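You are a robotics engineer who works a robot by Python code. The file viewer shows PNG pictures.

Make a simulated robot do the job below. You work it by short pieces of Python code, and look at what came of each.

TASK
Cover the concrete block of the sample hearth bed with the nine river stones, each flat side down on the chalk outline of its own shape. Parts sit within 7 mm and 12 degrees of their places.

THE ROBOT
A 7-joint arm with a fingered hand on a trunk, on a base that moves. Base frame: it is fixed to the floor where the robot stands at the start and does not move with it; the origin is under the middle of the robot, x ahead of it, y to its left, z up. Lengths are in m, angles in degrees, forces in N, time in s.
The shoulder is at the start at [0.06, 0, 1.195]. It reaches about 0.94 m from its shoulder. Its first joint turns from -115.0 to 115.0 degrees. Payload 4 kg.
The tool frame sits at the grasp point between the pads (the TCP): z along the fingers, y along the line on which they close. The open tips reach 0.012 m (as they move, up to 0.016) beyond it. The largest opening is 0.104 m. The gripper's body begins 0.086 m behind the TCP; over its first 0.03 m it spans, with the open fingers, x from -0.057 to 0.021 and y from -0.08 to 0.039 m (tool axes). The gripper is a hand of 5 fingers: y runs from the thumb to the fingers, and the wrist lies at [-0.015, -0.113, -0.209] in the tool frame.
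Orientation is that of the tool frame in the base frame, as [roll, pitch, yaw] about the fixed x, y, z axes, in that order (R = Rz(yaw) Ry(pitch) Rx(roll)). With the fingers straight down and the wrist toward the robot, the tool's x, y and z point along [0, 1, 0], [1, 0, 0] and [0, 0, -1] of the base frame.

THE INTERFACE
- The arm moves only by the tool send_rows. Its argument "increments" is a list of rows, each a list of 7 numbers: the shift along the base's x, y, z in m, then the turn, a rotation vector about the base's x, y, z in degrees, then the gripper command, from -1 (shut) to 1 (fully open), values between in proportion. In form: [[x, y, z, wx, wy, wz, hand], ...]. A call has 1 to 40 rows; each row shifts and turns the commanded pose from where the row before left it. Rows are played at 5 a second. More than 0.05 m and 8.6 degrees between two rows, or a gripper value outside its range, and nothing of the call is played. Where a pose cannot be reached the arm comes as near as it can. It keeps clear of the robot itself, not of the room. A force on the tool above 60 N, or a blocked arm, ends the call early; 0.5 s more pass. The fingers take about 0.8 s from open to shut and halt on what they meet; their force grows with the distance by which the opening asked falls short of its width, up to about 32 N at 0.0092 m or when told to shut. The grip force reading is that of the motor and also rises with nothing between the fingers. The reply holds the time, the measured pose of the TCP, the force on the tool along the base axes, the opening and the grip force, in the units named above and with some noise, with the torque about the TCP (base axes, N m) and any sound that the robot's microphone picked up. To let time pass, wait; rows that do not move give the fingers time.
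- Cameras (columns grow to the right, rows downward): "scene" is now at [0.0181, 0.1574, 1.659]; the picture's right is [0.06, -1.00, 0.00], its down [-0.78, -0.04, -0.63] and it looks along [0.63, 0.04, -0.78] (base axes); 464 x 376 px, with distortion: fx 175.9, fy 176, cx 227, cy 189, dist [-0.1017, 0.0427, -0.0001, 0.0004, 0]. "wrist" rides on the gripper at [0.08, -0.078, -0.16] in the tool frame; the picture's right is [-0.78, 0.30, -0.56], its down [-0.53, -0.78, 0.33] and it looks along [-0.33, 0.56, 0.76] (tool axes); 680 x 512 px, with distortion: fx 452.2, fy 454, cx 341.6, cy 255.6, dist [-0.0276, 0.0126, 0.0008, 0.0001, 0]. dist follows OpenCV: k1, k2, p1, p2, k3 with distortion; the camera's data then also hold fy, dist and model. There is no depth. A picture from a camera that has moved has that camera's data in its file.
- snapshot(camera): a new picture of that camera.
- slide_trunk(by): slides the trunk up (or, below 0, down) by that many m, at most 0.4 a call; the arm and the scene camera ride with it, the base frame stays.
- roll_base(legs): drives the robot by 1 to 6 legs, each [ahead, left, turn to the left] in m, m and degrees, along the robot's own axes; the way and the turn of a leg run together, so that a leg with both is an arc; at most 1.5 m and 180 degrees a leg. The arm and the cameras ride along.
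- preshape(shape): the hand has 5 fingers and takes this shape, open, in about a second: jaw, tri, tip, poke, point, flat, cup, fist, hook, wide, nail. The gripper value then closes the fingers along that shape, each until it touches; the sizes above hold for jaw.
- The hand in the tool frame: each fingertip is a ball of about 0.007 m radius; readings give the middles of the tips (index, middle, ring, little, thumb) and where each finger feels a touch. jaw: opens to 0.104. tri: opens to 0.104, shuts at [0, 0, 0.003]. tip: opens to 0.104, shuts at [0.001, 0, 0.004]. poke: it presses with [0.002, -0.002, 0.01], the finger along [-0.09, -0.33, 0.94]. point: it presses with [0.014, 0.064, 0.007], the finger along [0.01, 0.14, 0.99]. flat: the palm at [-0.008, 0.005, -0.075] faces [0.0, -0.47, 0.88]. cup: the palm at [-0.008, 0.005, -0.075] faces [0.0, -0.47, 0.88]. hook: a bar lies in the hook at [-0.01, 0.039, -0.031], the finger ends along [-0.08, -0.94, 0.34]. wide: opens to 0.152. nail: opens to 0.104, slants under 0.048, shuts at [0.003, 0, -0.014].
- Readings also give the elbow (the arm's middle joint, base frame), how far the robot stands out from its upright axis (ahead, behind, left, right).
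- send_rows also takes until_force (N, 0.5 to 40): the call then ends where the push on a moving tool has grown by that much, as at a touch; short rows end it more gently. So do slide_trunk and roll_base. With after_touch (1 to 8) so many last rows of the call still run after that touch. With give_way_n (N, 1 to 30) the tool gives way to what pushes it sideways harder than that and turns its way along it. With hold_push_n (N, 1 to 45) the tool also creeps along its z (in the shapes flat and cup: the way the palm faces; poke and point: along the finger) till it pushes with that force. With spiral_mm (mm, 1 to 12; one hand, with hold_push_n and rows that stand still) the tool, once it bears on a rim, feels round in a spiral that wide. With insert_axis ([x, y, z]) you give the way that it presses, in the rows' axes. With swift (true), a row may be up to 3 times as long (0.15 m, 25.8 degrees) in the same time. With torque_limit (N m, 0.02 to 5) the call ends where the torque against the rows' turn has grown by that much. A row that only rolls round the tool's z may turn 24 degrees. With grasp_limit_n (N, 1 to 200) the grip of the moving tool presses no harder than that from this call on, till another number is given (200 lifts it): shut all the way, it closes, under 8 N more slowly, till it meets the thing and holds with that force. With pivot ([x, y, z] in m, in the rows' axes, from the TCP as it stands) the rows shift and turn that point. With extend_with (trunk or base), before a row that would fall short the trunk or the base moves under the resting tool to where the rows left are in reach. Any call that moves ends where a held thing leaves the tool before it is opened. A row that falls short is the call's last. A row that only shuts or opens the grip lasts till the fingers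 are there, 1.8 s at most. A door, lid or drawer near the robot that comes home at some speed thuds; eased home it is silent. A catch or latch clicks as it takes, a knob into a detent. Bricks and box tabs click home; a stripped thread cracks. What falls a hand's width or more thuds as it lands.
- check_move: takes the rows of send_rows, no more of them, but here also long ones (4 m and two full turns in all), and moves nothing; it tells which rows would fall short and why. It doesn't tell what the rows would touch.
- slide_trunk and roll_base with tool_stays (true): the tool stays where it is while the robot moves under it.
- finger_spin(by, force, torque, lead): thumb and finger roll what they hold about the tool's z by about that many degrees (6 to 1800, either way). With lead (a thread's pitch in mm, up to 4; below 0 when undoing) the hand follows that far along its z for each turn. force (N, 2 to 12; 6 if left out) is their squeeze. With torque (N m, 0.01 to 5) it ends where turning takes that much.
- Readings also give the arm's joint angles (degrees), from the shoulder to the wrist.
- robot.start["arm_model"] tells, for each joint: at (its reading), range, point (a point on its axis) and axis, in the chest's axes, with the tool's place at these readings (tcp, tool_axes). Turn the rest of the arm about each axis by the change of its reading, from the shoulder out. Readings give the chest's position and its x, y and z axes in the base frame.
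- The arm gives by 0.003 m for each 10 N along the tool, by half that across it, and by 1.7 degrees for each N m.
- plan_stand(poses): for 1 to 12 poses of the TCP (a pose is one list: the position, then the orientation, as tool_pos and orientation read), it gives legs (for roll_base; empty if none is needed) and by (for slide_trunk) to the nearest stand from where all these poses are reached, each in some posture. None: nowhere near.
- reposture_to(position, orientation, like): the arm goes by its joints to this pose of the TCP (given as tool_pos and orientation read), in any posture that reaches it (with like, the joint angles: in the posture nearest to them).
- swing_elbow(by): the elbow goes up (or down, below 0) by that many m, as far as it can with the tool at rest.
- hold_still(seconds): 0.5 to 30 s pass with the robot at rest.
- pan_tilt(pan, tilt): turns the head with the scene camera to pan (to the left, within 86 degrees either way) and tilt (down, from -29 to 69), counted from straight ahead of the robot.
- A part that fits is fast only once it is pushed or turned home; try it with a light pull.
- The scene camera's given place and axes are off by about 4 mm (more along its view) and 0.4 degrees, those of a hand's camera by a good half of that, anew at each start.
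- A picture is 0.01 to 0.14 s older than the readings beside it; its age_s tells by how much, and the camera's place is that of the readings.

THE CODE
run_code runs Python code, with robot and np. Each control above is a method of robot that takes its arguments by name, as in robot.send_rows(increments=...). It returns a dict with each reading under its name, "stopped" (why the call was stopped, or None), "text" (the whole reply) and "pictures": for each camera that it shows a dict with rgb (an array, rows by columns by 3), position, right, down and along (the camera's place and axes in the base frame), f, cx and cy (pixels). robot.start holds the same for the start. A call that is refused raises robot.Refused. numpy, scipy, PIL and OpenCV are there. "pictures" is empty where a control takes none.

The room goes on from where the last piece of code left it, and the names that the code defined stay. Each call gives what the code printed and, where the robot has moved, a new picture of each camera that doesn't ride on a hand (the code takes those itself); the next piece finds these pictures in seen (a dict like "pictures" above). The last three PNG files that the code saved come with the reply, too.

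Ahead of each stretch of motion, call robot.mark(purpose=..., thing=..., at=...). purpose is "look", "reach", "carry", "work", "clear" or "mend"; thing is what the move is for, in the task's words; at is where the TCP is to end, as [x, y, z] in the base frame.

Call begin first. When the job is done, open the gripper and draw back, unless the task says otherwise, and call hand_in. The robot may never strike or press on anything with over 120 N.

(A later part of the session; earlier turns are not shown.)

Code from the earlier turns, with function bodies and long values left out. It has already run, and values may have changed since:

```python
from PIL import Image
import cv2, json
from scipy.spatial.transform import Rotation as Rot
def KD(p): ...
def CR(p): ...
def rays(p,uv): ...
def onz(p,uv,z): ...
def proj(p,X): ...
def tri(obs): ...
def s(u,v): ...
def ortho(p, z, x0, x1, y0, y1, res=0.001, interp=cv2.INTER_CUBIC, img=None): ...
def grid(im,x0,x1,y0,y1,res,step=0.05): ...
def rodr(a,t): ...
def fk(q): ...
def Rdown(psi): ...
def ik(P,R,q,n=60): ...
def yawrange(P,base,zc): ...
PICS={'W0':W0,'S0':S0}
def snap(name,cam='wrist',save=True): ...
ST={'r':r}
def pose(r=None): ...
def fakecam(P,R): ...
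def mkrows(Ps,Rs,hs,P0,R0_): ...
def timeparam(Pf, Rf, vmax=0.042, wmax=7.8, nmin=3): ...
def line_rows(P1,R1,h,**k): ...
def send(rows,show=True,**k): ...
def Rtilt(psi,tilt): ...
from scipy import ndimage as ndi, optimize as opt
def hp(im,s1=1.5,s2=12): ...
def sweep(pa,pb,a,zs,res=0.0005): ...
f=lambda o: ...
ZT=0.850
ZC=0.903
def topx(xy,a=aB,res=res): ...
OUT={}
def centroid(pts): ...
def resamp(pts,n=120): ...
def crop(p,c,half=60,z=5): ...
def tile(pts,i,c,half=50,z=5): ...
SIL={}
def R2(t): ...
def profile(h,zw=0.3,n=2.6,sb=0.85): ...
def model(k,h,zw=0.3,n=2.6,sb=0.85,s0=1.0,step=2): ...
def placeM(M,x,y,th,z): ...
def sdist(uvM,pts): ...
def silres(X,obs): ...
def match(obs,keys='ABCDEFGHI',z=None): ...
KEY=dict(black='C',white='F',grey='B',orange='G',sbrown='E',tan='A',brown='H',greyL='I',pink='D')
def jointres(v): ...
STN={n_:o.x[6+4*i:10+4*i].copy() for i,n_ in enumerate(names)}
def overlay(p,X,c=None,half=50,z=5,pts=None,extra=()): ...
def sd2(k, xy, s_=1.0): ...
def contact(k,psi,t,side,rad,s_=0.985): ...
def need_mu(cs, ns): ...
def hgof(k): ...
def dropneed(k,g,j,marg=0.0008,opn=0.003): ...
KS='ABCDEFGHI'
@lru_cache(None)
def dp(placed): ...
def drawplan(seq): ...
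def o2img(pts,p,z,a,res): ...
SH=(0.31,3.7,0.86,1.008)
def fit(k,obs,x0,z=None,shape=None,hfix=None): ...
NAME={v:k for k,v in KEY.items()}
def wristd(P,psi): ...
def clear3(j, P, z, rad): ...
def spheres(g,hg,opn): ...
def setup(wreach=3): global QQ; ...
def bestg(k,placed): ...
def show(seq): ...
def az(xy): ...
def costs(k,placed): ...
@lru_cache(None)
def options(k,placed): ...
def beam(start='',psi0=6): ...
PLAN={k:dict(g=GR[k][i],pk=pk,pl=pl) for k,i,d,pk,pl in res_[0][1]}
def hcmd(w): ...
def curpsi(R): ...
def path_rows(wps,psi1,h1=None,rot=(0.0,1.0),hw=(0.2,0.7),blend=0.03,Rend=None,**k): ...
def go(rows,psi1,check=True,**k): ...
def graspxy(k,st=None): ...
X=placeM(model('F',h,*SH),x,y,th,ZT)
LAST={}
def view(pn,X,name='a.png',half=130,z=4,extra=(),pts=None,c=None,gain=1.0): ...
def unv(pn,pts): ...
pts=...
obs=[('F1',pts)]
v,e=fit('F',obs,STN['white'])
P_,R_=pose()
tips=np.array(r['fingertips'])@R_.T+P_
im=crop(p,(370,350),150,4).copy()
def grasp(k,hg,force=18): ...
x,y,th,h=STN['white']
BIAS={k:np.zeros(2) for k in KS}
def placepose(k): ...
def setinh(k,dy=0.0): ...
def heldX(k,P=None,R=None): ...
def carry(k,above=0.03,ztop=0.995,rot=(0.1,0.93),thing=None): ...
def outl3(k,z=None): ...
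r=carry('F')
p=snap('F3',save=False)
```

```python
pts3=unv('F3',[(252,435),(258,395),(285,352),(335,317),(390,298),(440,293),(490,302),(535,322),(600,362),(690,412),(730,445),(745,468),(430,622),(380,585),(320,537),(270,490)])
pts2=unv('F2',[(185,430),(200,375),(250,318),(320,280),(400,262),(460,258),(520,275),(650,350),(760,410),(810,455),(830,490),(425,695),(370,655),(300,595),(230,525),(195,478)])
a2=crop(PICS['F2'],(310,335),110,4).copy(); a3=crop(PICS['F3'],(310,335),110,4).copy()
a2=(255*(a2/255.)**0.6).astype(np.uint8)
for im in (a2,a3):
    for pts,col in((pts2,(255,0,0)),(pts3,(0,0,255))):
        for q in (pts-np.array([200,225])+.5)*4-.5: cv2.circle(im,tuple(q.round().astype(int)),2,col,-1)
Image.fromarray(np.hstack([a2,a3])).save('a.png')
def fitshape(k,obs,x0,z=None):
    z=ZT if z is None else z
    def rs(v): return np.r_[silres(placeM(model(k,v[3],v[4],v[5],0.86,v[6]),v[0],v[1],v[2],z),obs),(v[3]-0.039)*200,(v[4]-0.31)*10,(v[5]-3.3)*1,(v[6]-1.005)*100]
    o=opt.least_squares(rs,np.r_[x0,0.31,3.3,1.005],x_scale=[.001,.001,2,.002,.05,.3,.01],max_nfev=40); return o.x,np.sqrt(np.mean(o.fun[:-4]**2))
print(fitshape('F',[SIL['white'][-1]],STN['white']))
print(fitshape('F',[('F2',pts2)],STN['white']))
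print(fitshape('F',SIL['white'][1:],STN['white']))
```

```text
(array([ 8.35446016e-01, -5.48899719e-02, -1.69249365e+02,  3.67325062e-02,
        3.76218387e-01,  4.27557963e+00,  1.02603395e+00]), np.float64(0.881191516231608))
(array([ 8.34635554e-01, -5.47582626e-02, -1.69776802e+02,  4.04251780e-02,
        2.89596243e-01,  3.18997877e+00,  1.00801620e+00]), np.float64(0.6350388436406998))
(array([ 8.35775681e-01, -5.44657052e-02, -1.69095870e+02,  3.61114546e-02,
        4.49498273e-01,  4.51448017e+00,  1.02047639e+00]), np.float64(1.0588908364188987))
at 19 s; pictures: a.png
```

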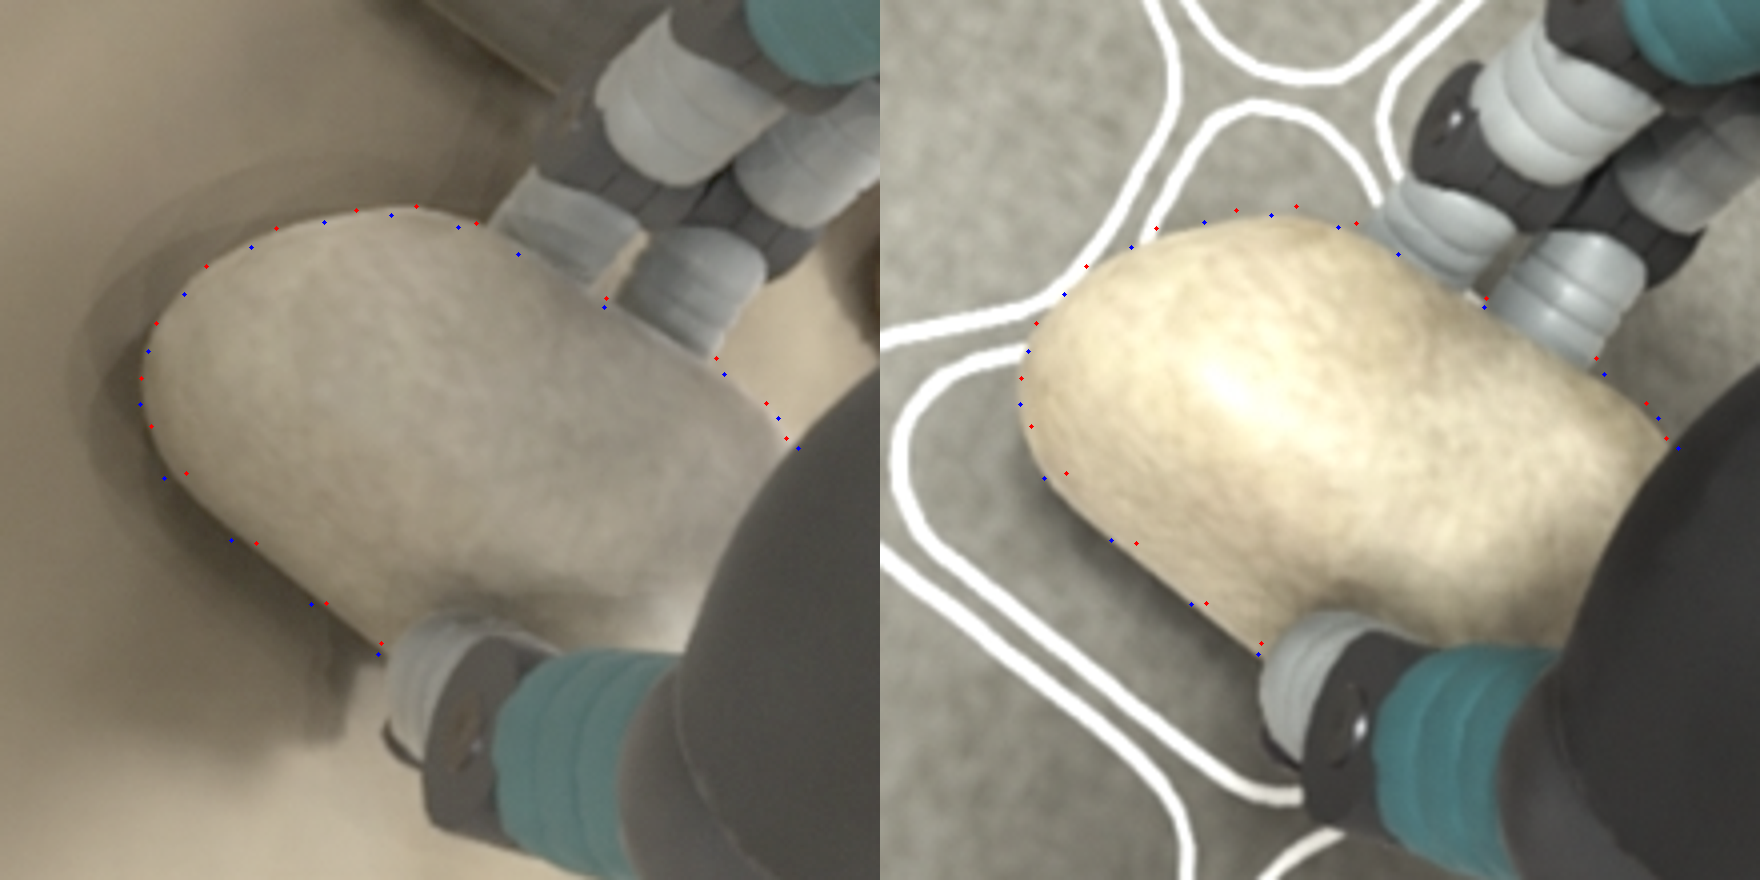

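```python
def fitinh(k,pn,pts,touch=None,verbose=True):
    P,R=pose(); Rs0,ts0=PLAN[k]['inh0']; h0=STN[NAME[k]][3]; sh=PLAN[k].get('sh',SH); piv=np.zeros(3)
    T_=np.array([t for t in (touch or []) if t is not None])
    def mk(v):
        dR=Rot.from_rotvec(v[3:6],degrees=True).as_matrix(); return dR@Rs0,dR@ts0+v[:3]
    def rs(v):
        Rs,ts=mk(v); X=(model(k,v[6],*sh)@Rs.T+ts)@R.T+P
        out=[sdist(proj(PICS[pn],X),pts),v[:2]/0.003,[v[2]/0.0007,v[3]/0.7,v[4]/1.5,v[5]/4,(v[6]-h0)/0.002]]
        if len(T_):
            L=(T_-ts)@Rs; pr=profile(v[6],*sh[:3])
            out.append([sd2(k,l[:2],np.interp(l[2],pr[:,1],pr[:,0])*sh[3])[0][0]/0.0008 for l in L])
        return np.concatenate(out)
    o=opt.least_squares(rs,np.r_[np.zeros(6),h0],x_scale=[.001]*3+[1]*3+[.002],max_nfev=40)
    PLAN[k]['inh']=mk(o.x)
    if verbose: print('in hand change mm',(o.x[:3]*1000).round(1),'deg',o.x[3:6].round(1),'h',o.x[6].round(4),'rms',np.sqrt(np.mean(o.fun[:len(pts)]**2)).round(2),'touch',(o.fun[len(pts)+7:]*0.8).round(1))
    return o.x
def lower(k,dxy=(0,0),extra=0.002,uf=3.0,level=True):
    P,R,psi=placepose(k); P=P+np.r_[dxy,0]
    Rend=R if level else None
    P0,_=pose()
    rows,_=path_rows([[P[0],P[1],P0[2]-0.004],P+[0,0,0.004]],psi,None,rot=(0,0.35),blend=0.004,Rend=Rend,vmax=0.008)
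    n=int(round((0.004+extra)/0.002)); rows+=[[0,0,-0.002,0,0,0,ST['h']]]*n
    print('target',P.round(4),round(psi,1),len(rows)); r=go(rows,psi,until_force=uf); return r
PLAN['F']['sh']=(0.35,3.9,0.86,1.015); STN['white'][3]=0.0375
fitinh('F','F3',pts3,r['touch']); P,R,psi=placepose('F'); print(P,Rot.from_matrix(R).as_euler('xyz',degrees=True),psi)
r=lower('F',level=False); print(r['text'])
p=snap('F4',save=False); view('F4',heldX('F'),extra=[outl3(k) for k in KS],half=170,z=3)
```

```text
in hand change mm [ 0.9  1.1 -1.1] deg [-0.5 -1.9  0. ] h 0.0372 rms 0.77 touch [-2.7 -1.4 -0.2]
[0.66871904 0.23806416 0.92626882] [-179.7585227    -1.74180679 -174.91297698] 95.08702301623356
target [0.6687 0.2381 0.9263] 95.1 9
{'clock': 21.2, 'stopped': "stopped in row 9: the force on the tool changed by as much as was asked; the commanded pose now lies on the row's line, as far along as the tool got", 'tool_pos': [0.668, 0.2386, 0.9255], 'orientation': [-180.0, 0.0, -174.9], 'ft_force': [-0.3, -0.4, -0.5], 'grip_width': 0.0288, 'grasp_force': 18.1, 'joint angles': [48.5, 65.6, 52.4, 94.0, -14.9, 45.2, -92.8]}
clock: 21.2
tool_pos: [0.668, 0.2386, 0.9255]
orientation: [-180.0, 0.0, -174.9]
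ft_force: [-0.3, -0.4, -0.5]
wrist_torque: [0.03, 0.04, 0.01]
grip_width: 0.0288
grasp_force: 18.1
shape: tri
fingertips: [[0.0091, 0.022, 0.0037], [-0.0095, 0.0222, 0.0034], [-0.0255, -0.0042, -0.0661], [-0.0366, -0.0066, -0.0713], [0.0, -0.0247, 0.0034]]
touch: [[0.0094, 0.0162, 0.0043], [-0.009, 0.0189, 0.0042], -, -, [0.0002, -0.021, 0.0029]]
joint angles: [48.5, 65.6, 52.4, 94.0, -14.9, 45.2, -92.8]
elbow: [0.4563, -0.0326, 1.3401]
joints allow a turn about the tool's z of: [360.0, -130.0]
trunk travel left (down, up): [-0.775, 0.215]
robot x, y, heading: [0.1621, 0.1802, 6.1]
stands out: [0.574, 0.276, 0.276, 0.321]
chest position: [0.1635, 0.1757, 1.1947]
chest axes: [[0.9944, 0.1059, -0.0016], [-0.1059, 0.9944, 0.0001], [0.0016, 0.0, 1.0]]
head pan, tilt: [3.3, 51.1]
stopped in row 9: the force on the tool changed by as much as was asked; the commanded pose now lies on the row's line, as far along as the tool got
at 21 s; pictures: scene, a.png
```

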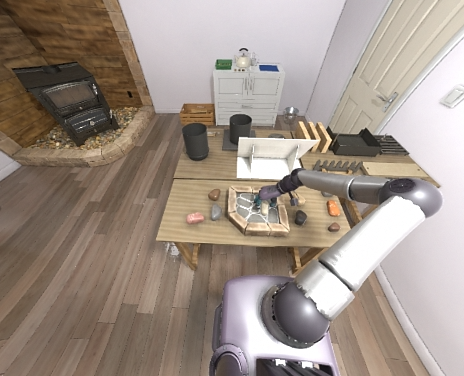

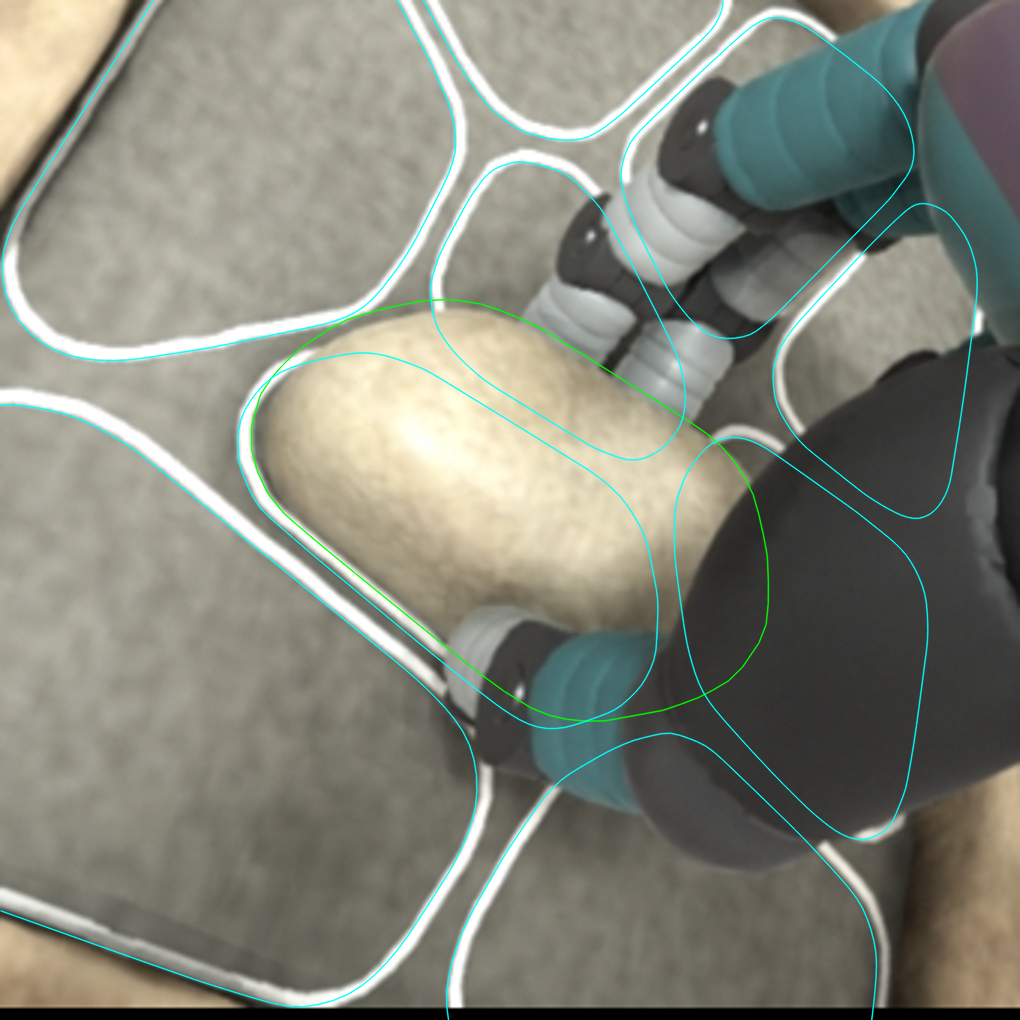

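```python
def release(k,wopen,up=0.0):
    P0,_=pose(); robot.mark(purpose="clear",thing=NAME[k]+" river stone",at=(P0+[0,0,0.04]).tolist())
    return go([[0,0,0,0,0,0,hcmd(wopen)]],ST['psi'],check=False)
def reach(k,wopen,ztop=0.995,zpre=0.935,rot=(0.15,0.93),thing=None):
    xy,psi,loc=graspxy(k); P0,_=pose()
    robot.mark(purpose="reach",thing=thing or NAME[k]+" river stone",at=[*map(float,xy),0.877])
    rows,_=path_rows([[P0[0],P0[1],ztop],[xy[0],xy[1],ztop-0.01],[*xy,zpre]],psi,hcmd(wopen),rot=rot,hw=(0.3,0.7),blend=[0.035,0.04])
    print(len(rows),xy,psi); return go(rows,psi)
def stoneX(n_,z=None,st=None):
    x,y,th,h=STN[n_] if st is None else st; k=KEY[n_]; return placeM(model(k,h,*PLAN[k].get('sh',SH)),x,y,th,ZT if z is None else z)
NAME_TXT=dict(F='white river stone',E='small brown river stone',B='square grey river stone',A='tan river stone',C='black river stone',G='orange river stone',I='long grey river stone',H='large brown river stone',D='pink river stone')
r=release('F',0.052); print(r['fingertips'],r.get('touch'))
p=snap('F5',save=False)
r=reach('E',0.072,thing=NAME_TXT['E'])
view('F5',placeM(model('F',0.0375,*PLAN['F']['sh']),*OUT['F']['c'],0,ZC),'b.png',extra=[outl3(k) for k in KS],half=170,z=3)
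p=snap('E1',save=False); view('E1',stoneX('sbrown'))
```

```text
{'clock': 22.8, 'stopped': None, 'tool_pos': [0.668, 0.2384, 0.9258], 'orientation': [-179.9, 0.0, -174.9], 'ft_force': [0.6, 0.1, 0.5], 'grip_width': 0.0536, 'grasp_force': 0.1, 'joint angles': [48.5, 65.5, 52.4, 94.0, -14.9, 45.2, -92.8]}
[[0.0082, 0.0337, 0.0043], [-0.0092, 0.0339, 0.0047], [-0.0252, -0.0063, -0.0559], [-0.0358, -0.0084, -0.0624], [-0.0008, -0.0352, 0.0025]] None
13 [ 0.63934786 -0.12497992] 124.96986938318503
{'clock': 26.6, 'stopped': None, 'tool_pos': [0.6403, -0.1244, 0.9344], 'orientation': [179.8, 0.0, -145.3], 'ft_force': [-0.6, -1.0, 0.5], 'grip_width': 0.0751, 'grasp_force': 0.0, 'joint angles': [63.4, 77.3, 48.8, 51.0, -30.3, 99.2, -145.6]}
at 27 s; pictures: scene, b.png, a.png
```

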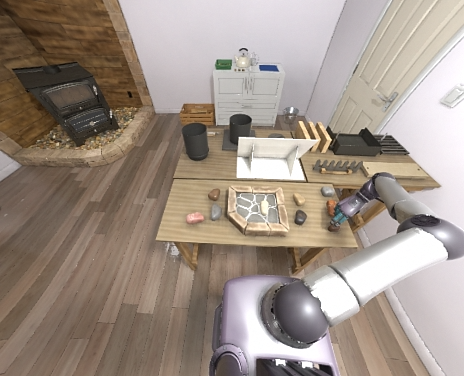

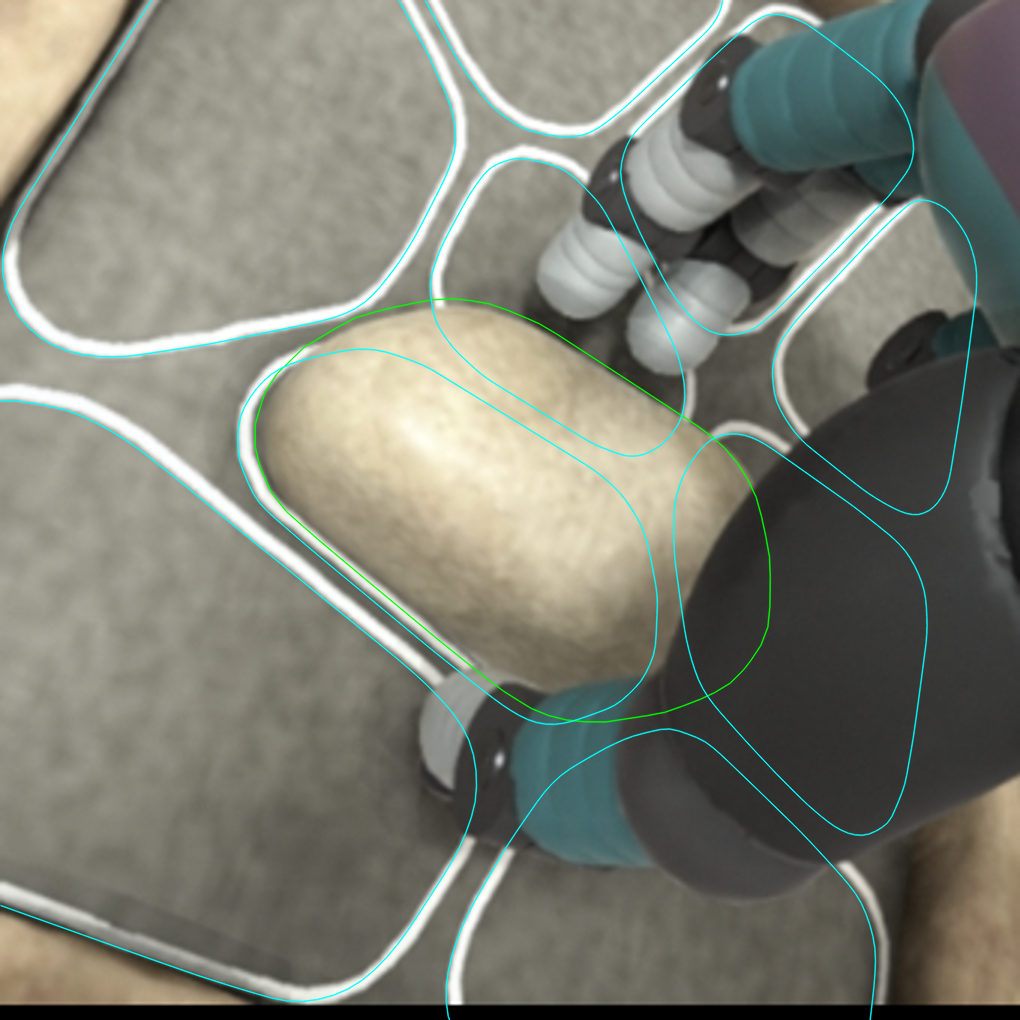

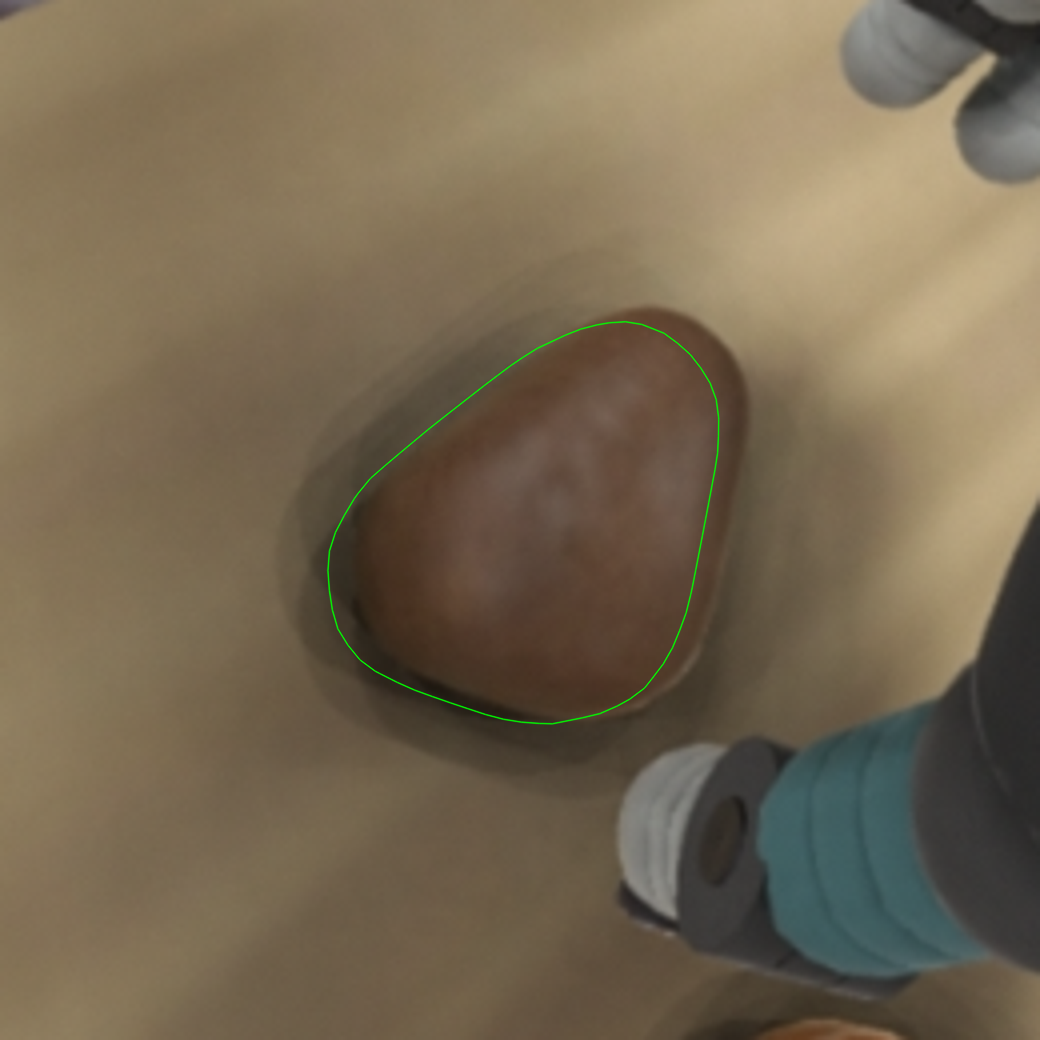

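```python
RAW={k:dict(v) for k,v in PICS.items()}
UV2={k:proj(RAW['W2'],outl3(k)) for k in KS}   # outlines as pixels of W2
def chalk(p,keys=KS,rng=4.0):
    g=p['rgb'].astype(np.float32).min(2); out=[]
    for k in keys:
        uv=proj(p,outl3(k)); tg=np.roll(uv,-1,0)-np.roll(uv,1,0); tg/=np.linalg.norm(tg,axis=1,keepdims=True); nr=np.c_[tg[:,1],-tg[:,0]]
        for i in range(0,len(uv),2):
            if not(12<uv[i,0]<668 and 12<uv[i,1]<500): continue
            t=np.arange(-rng-5,rng+5.01,0.25); q=uv[i]+np.outer(t,nr[i]); v=ndi.map_coordinates(g,[q[:,1],q[:,0]],order=1)
            vs=ndi.gaussian_filter1d(v,4); m=np.abs(t)<=rng; j=np.where(m)[0][vs[m].argmax()]
            if abs(t[j])>rng-0.3: continue
            lo=max(v[j-20:j].min(),v[j:j+21].min())
            if v[j]-lo<45 or v[j]<150: continue
            th=(v[j]+lo)/2; a=j;b=j
            while a>0 and v[a]>th:a-=1
            while b<len(v)-1 and v[b]>th:b+=1
            if t[b]-t[a]>7: continue
            out.append((k,i,uv[i]+nr[i]*(t[a]+t[b])/2,nr[i]))
    return out
CH={n_:chalk(RAW[n_]) for n_ in('W1','F3','F4')}; print({k:len(v) for k,v in CH.items()})
def corr(p,c):
    M=CR(p); d=dict(p); M2=Rot.from_rotvec(c[3:6],degrees=True).as_matrix()@M
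    d.update(position=np.array(p['position'])+c[:3]@M,right=M2[0],down=M2[1],along=M2[2]); return d
def calres(v,names_):
    c=v[:6]; zc=v[6]; w2=corr(RAW['W2'],c); Xs={k:onz(w2,UV2[k],zc) for k in KS}; out=[]
    for j,n_ in enumerate(names_):
        p=corr(RAW[n_],c); e=v[7+3*j:10+3*j]; p['position']=p['position']+e
        X=np.array([Xs[k][i] for k,i,_,_ in CH[n_]]); q=np.array([o[2] for o in CH[n_]]); nr=np.array([o[3] for o in CH[n_]])
        out+= [((proj(p,X)-q)*nr).sum(1)/1.0,e/0.0006]
    out+=[c[:3]/0.002,c[3:]/0.25]
    return np.concatenate(out)
nm=['W1','F3','F4']
o=opt.least_squares(calres,np.r_[np.zeros(6),ZC,np.zeros(3*len(nm))],args=(nm,),x_scale=np.r_[[.001]*3,[.1]*3,.001,[.001]*(3*len(nm))],loss='soft_l1')
print(np.sqrt(np.mean(o.fun**2)),np.median(np.abs(o.fun)),(o.x[:3]*1000).round(2),o.x[3:6].round(2),o.x[6],(o.x[7:]*1000).round(2))
print(np.sqrt(np.diag(np.linalg.inv(o.jac.T@o.jac)))[:7].round(4))
for pn,c_ in (('E1',None),):
    P_,R_=pose(); tips=np.array(ST['r']['fingertips'])@R_.T+P_
    im=crop(RAW[pn],(370,350),150,4).copy()
    for t_ in tips[[0,1,4]]:
        for pp,col in((RAW[pn],(255,0,0)),(corr(RAW[pn],o.x[:6]),(0,255,0))):
            q=(proj(pp,t_)[0]-np.array([220,200])+.5)*4; d=(t_-pp['position'])@pp['along']; cv2.circle(im,tuple(q.round().astype(int)),int(0.007/d*452*4),col,1)
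    Image.fromarray(im).save('b.png')
```

```text
{'W1': 152, 'F3': 267, 'F4': 256}
0.22441164666565103 0.11284475681631195 [-0.59  0.88  0.32] [-0.07 -0.09 -0.2 ] 0.9040178314632028 [ 0.17  0.03  0.12  0.11  0.04  0.1  -0.07 -0.07 -0.23]
[0.0011 0.0006 0.0014 0.1217 0.0669 0.1717 0.0017]
at 27 s; pictures: b.png
```

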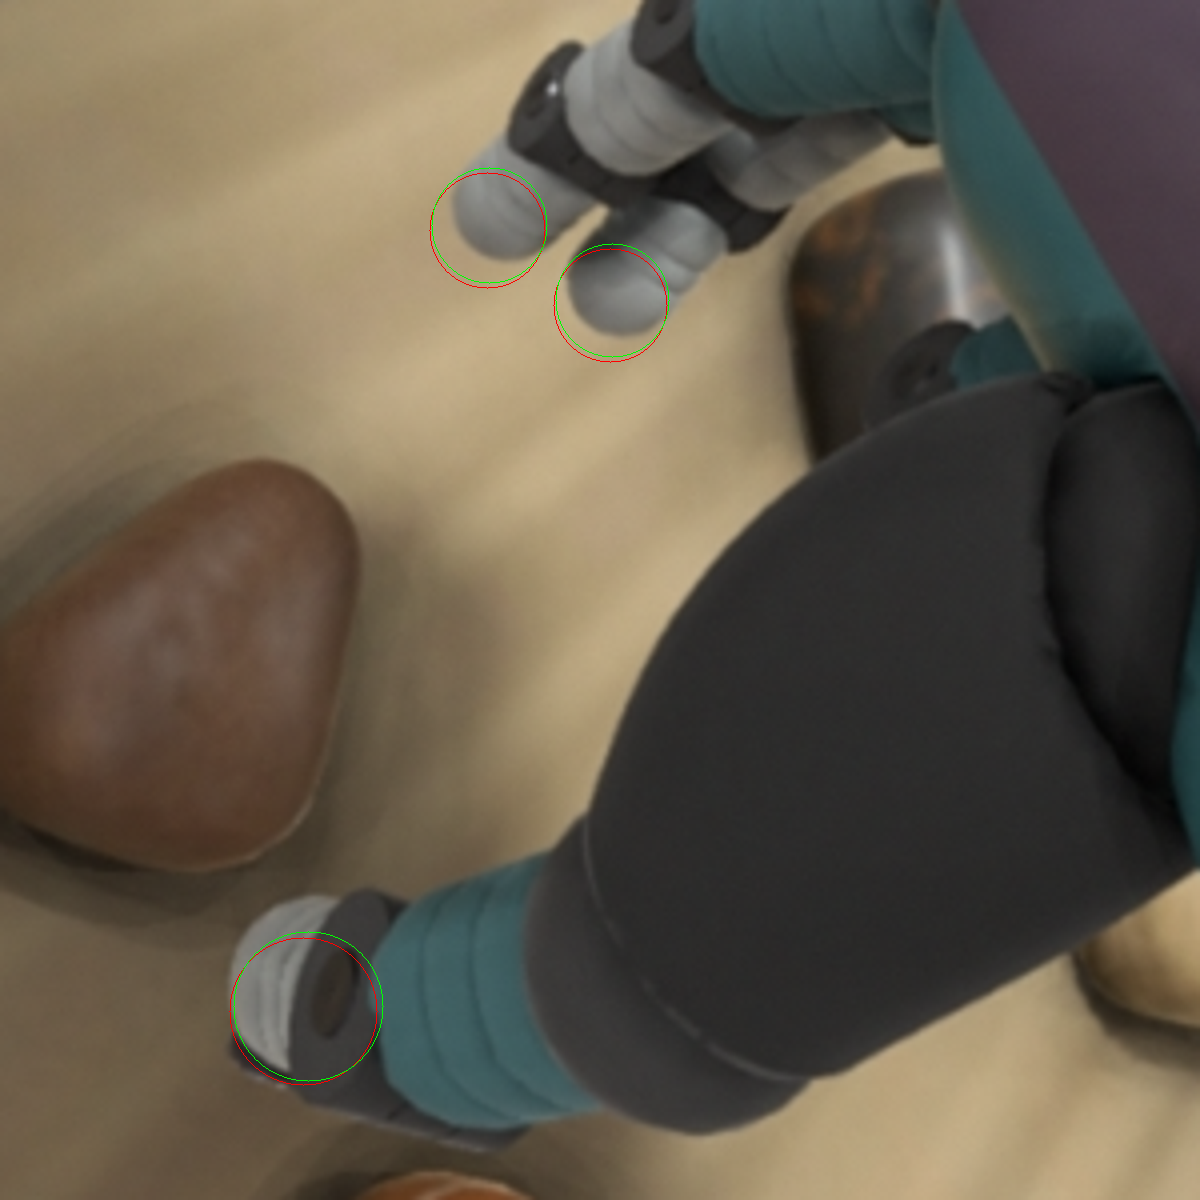

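```python
CAL=dict(c=np.zeros(6),names=['W1','F3','F4'])
def snap(name,cam='wrist',save=False):
    w=robot.snapshot(camera=cam); RAW[name]=w['pictures'][cam]; PICS[name]=corr(RAW[name],CAL['c']) if cam=='wrist' else RAW[name]
    if save: Image.fromarray(PICS[name]['rgb']).save(name+'.png')
    return PICS[name]
def recal(add=None,keys=KS):
    global ZC,ZT
    if add:
        CH[add]=chalk(PICS[add],keys,2.5); CAL['names'].append(add)
    nm=CAL['names']
    o=opt.least_squares(calres,np.r_[CAL['c'],ZC,np.zeros(3*len(nm))],args=(nm,),x_scale=np.r_[[.001]*3,[.1]*3,.001,[.001]*(3*len(nm))],loss='soft_l1')
    CAL['c']=o.x[:6]; ZC=float(o.x[6]); ZT=ZC-0.0518
    for n_ in RAW:
        if n_[0]!='S': PICS[n_]=corr(RAW[n_],CAL['c'])
    sh=[]
    for k in KS:
        X=onz(PICS['W2'],UV2[k],ZC)[:,:2]; c=centroid(X); sh.append(c-OUT[k]['c']); OUT[k].update(poly=X,c=c,loc=X-c)
    print('cal',len(CH[nm[-1]]),np.median(np.abs(o.fun)).round(2),(o.x[:3]*1000).round(2),o.x[3:6].round(2),round(ZC,4),'last view err',(o.x[-3:]*1000).round(2),'map shift',(np.mean(sh,0)*1000).round(2))
recal()
def refit(n_,pn,pix,also=()):
    k=KEY[n_]; pts=unv(pn,pix); SIL.setdefault(n_,[]).append((pn,pts))
    v,e=fitshape(k,[(pn,pts)]+list(also),STN[n_]); print(n_,v.round(4).tolist(),round(float(e),2),'moved',((v[:2]-STN[n_][:2])*1000).round(1),round(v[2]-STN[n_][2],1))
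    STN[n_]=v[:4].copy(); PLAN[k]['sh']=(v[4],v[5],0.86,v[6]); return pts
pts=refit('sbrown','E1',[(650,306),(690,318),(728,350),(747,395),(745,455),(730,545),(712,625),(690,675),(650,703),(595,718),(530,713),(460,692),(400,663),(368,625),(357,570),(365,510),(400,468),(470,410),(540,352),(600,317)])
for d in (120,240): print(fit('E',[('E1',pts)],STN['sbrown']+[0,0,d,0]))
view('E1',stoneX('sbrown'),pts=pts)
```

```text
cal 256 0.11 [-0.59  0.88  0.32] [-0.07 -0.09 -0.2 ] 0.904 last view err [-0.07 -0.07 -0.23] map shift [-0.07  0.01]
sbrown [0.6392, -0.1252, 131.6131, 0.0361, 0.4005, 3.6255, 1.0143] 0.56 moved [0.8 1.9] 1.6
(array([ 6.40547111e-01, -1.25230372e-01,  2.73588322e+02,  3.90998028e-02]), np.float64(6.453133571089584))
(array([ 6.38539007e-01, -1.27007396e-01,  3.58197030e+02,  4.24445321e-02]), np.float64(6.207303422813879))
at 27 s; pictures: a.png
```

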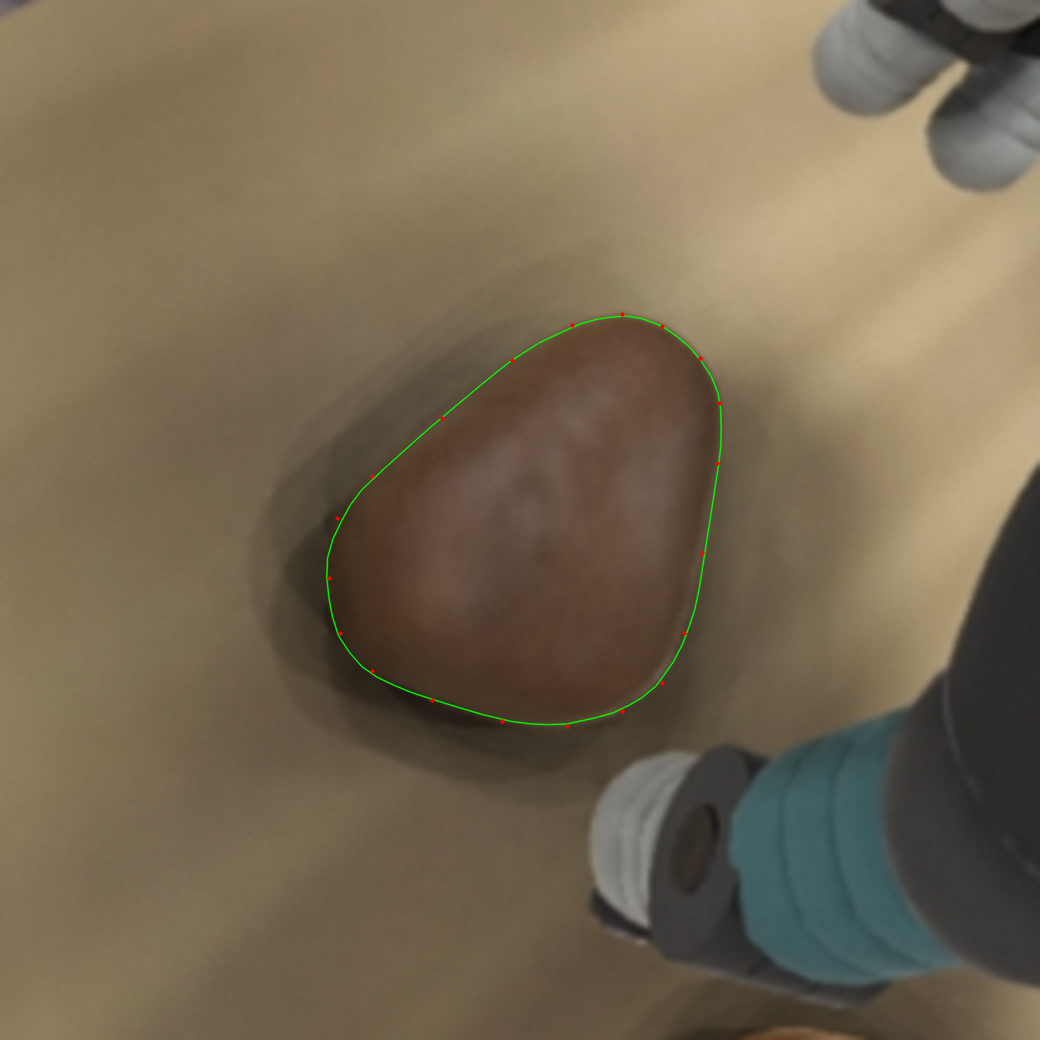

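```python
def grasp(k,hg,force=18):
    xy,psi,loc=graspxy(k); Pg=np.array([*xy,ZT+hg+0.0036]); P0,_=pose()
    rows,_=path_rows([[xy[0],xy[1],P0[2]-0.015],Pg],psi,None,rot=(0,0.4),blend=0.01,vmax=0.02)
    rows.append([0,0,0,0,0,0,-1.0])
    r=go(rows,psi,grasp_limit_n=force); print('tips',[r['fingertips'][i] for i in(0,1,4)],'touch',r.get('touch'))
    PLAN[k]['Pg']=pose(); PLAN[k]['hg']=hg; snap(k+'2')
    t=r.get('touch'); ok=bool(t) and all(t[i] is not None for i in(0,1,4)) and r['stopped'] is None
    if ok:
        wd=(t[0][1]+t[1][1])/2-t[4][1]; dy=((r['fingertips'][0][1]+r['fingertips'][1][1])/2+r['fingertips'][4][1])/2
        print('width',round(wd,4),'planned',round(PLAN[k]['g']['w'],4),'dy',round(dy,4)); ok=abs(wd-PLAN[k]['g']['w'])<0.007
        setinh(k,dy)
    return ok
def pair(k,gain=1.3):
    ims=[(255*(crop(PICS[k+j],(315,335),125,3)/255.)**(1/gain)).astype(np.uint8) for j in '23']
    Image.fromarray(np.hstack(ims)).save('b.png')
if grasp('E',0.020):
    r=carry('E',above=0.036,ztop=1.0,thing=NAME_TXT['E']); print(r['touch'])
    p=snap('E3'); recal('E3','ABCDGHI'); view('E3',heldX('E'),extra=[outl3(k) for k in KS]+[placeM(model('F',0.0375,*PLAN['F']['sh']),*OUT['F']['c'],0,ZC)],half=170,z=3); pair('E')
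```

```text
{'clock': 29.8, 'stopped': None, 'tool_pos': [0.6383, -0.1242, 0.8756], 'orientation': [179.8, 0.0, -143.4], 'ft_force': [0.1, 0.2, -0.7], 'grip_width': 0.044, 'grasp_force': 18.1, 'joint angles': [61.6, 83.0, 46.4, 48.2, -32.5, 96.1, -149.1]}
tips [[0.0091, 0.026, 0.0043], [-0.0088, 0.0294, 0.0044], [-0.0005, -0.0313, 0.0025]] touch [[0.0061, 0.0215, 0.0039], [-0.0074, 0.0268, 0.0043], None, None, [-0.0001, -0.026, 0.0043]]
width 0.0502 planned 0.0504 dy -0.0018
21
{'clock': 35.2, 'stopped': None, 'tool_pos': [0.669, 0.2802, 0.9635], 'orientation': [-179.8, 0.3, 85.0], 'ft_force': [-1.3, 0.0, -0.4], 'grip_width': 0.0406, 'grasp_force': 17.9, 'joint angles': [-3.1, 33.3, 7.4, 120.6, 59.7, -18.0, -44.5]}
[[0.0059, 0.0214, 0.0044], [-0.0078, 0.0261, 0.004], None, None, [-0.0007, -0.0263, 0.0033]]
cal 76 0.12 [-1.83  1.26  1.8 ] [-0.18 -0.05 -0.04] 0.9018 last view err [ 0.67 -0.45  0.37] map shift [-0.47  0.56]
at 35 s; pictures: scene, a.png, b.png
```

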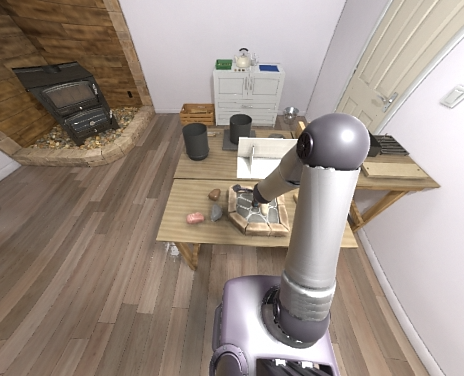

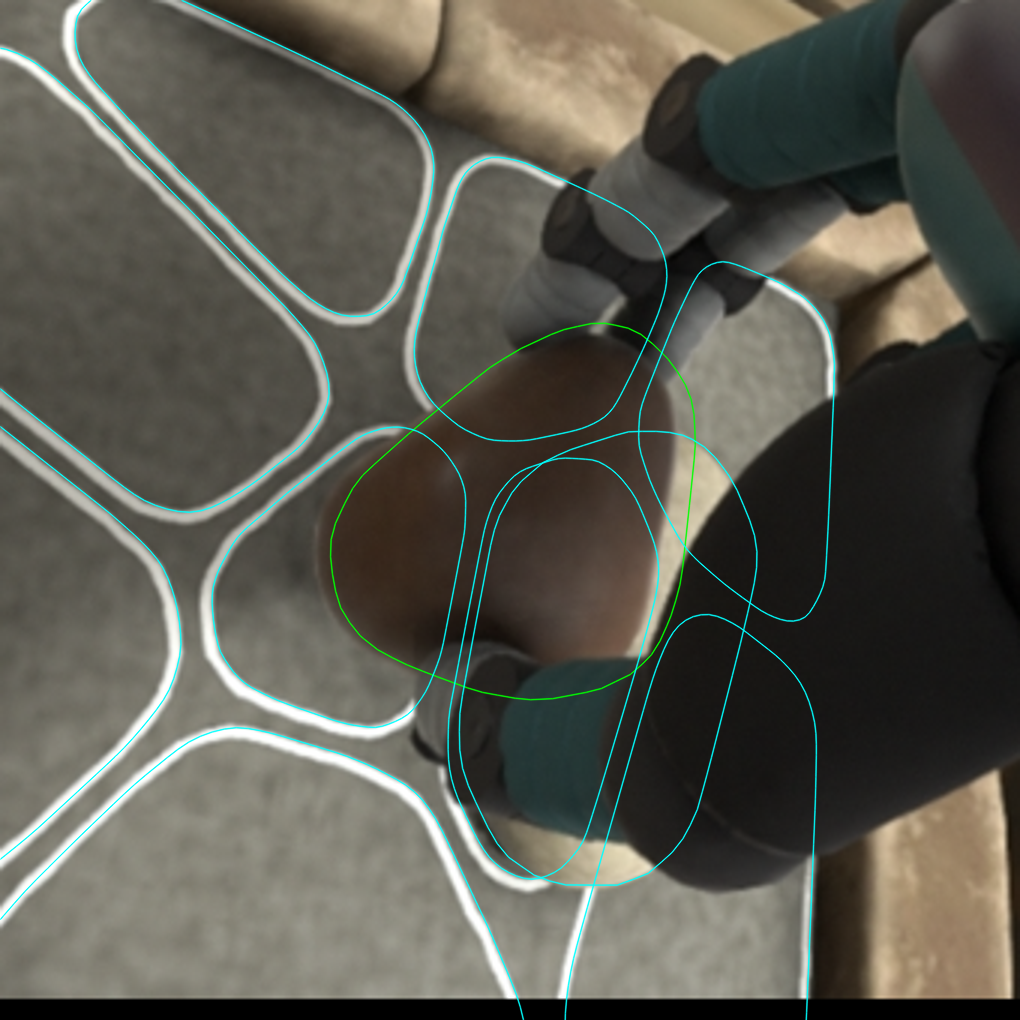

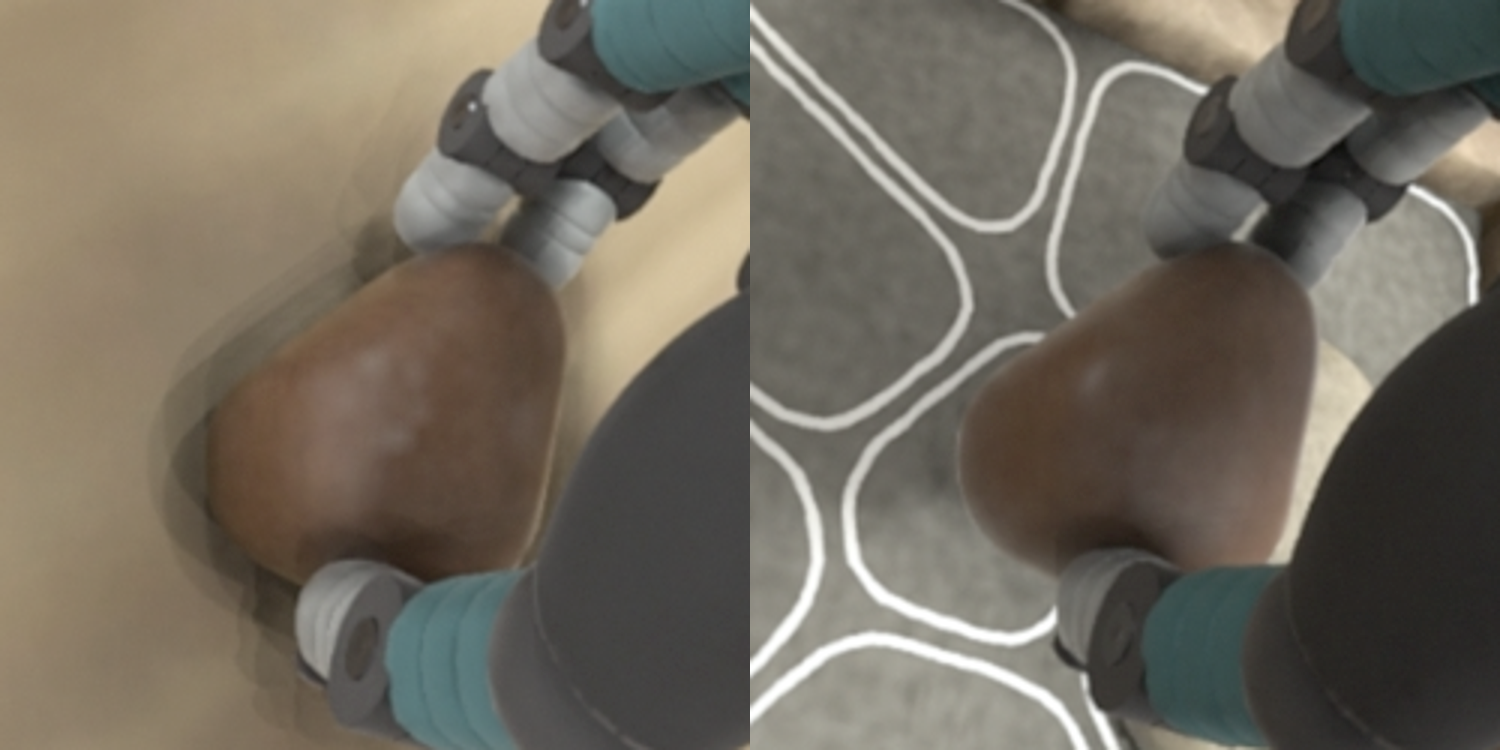

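```python
w=robot.snapshot(camera='wrist'); print({k:v for k,v in w.items() if k!='pictures'})
pn=w['pictures']['wrist']; print(pn['position'],RAW['E3']['position'],pn['along'],RAW['E3']['along'],pn['age_s'],RAW['E3']['age_s'])
P_,R_=pose(); print(R_.T@(pn['position']-P_))
for n_,k in(('E2','E'),('F2','F')):
    P_,R_=PLAN[k]['Pg']; print(n_,R_.T@(RAW[n_]['position']-P_))
A=hp(pn['rgb']);B=hp(RAW['E3']['rgb']); print(cv2.phaseCorrelate(A[50:500,10:230].copy(),B[50:500,10:230].copy()))
RAW['E3']=pn; PICS['E3']=corr(pn,CAL['c']); CAL['names'].remove('E3')
def chalk(p,keys=KS,rng=4.0):
    g=p['rgb'].astype(np.float32).min(2); out=[]
    for k in keys:
        uv=proj(p,outl3(k)); tg=np.roll(uv,-1,0)-np.roll(uv,1,0); tg/=np.linalg.norm(tg,axis=1,keepdims=True); nr=np.c_[tg[:,1],-tg[:,0]]
        for i in range(0,len(uv),2):
            if not(12<uv[i,0]<668 and 12<uv[i,1]<500): continue
            t=np.arange(-rng-5,rng+5.01,0.25); q=uv[i]+np.outer(t,nr[i]); v=ndi.map_coordinates(g,[q[:,1],q[:,0]],order=1)
            vs=ndi.gaussian_filter1d(v,4); m=np.abs(t)<=rng; j=np.where(m)[0][vs[m].argmax()]
            if abs(t[j])>rng-0.3: continue
            l1,l2=v[j-20:j].min(),v[j:j+21].min(); lo=max(l1,l2)
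            if v[j]-lo<45 or v[j]<1.35*lo or abs(l1-l2)>0.4*(v[j]-lo): continue
            th=(v[j]+lo)/2; a=j;b=j
            while a>0 and v[a]>th:a-=1
            while b<len(v)-1 and v[b]>th:b+=1
            if t[b]-t[a]>7: continue
            out.append((k,i,uv[i]+nr[i]*(t[a]+t[b])/2,nr[i]))
    return out
recal()
CH['E3']=chalk(PICS['E3'],'ABCDEGHI',4); CAL['names'].append('E3'); recal()
view('E3',heldX('E'),extra=[outl3(k) for k in KS],half=170,z=3,gain=1.4,pts=np.array([o[2] for o in CH['E3']]))
```

```text
{'stopped': None, 'text': 'taken', 'taken': ''}
[0.5988 0.3692 1.1224] [0.5988 0.3692 1.1224] [ 0.5206 -0.3853 -0.7619] [ 0.5206 -0.3853 -0.7619] 0.112 0.112
[ 0.08170987 -0.07824542 -0.15905786]
E2 [ 0.08099412 -0.07731109 -0.15807083]
F2 [ 0.08042977 -0.07808951 -0.1603928 ]
((0.5042217718614097, 0.003977640672502503), 0.9957952778380594)
cal 256 0.11 [-0.59  0.88  0.32] [-0.07 -0.09 -0.2 ] 0.904 last view err [-0.07 -0.07 -0.23] map shift [ 0.47 -0.56]
cal 166 0.13 [-1.85  1.33  1.85] [-0.2  -0.04 -0.02] 0.9017 last view err [ 0.59 -0.36  0.44] map shift [-0.48  0.59]
at 35 s; pictures: a.png
```

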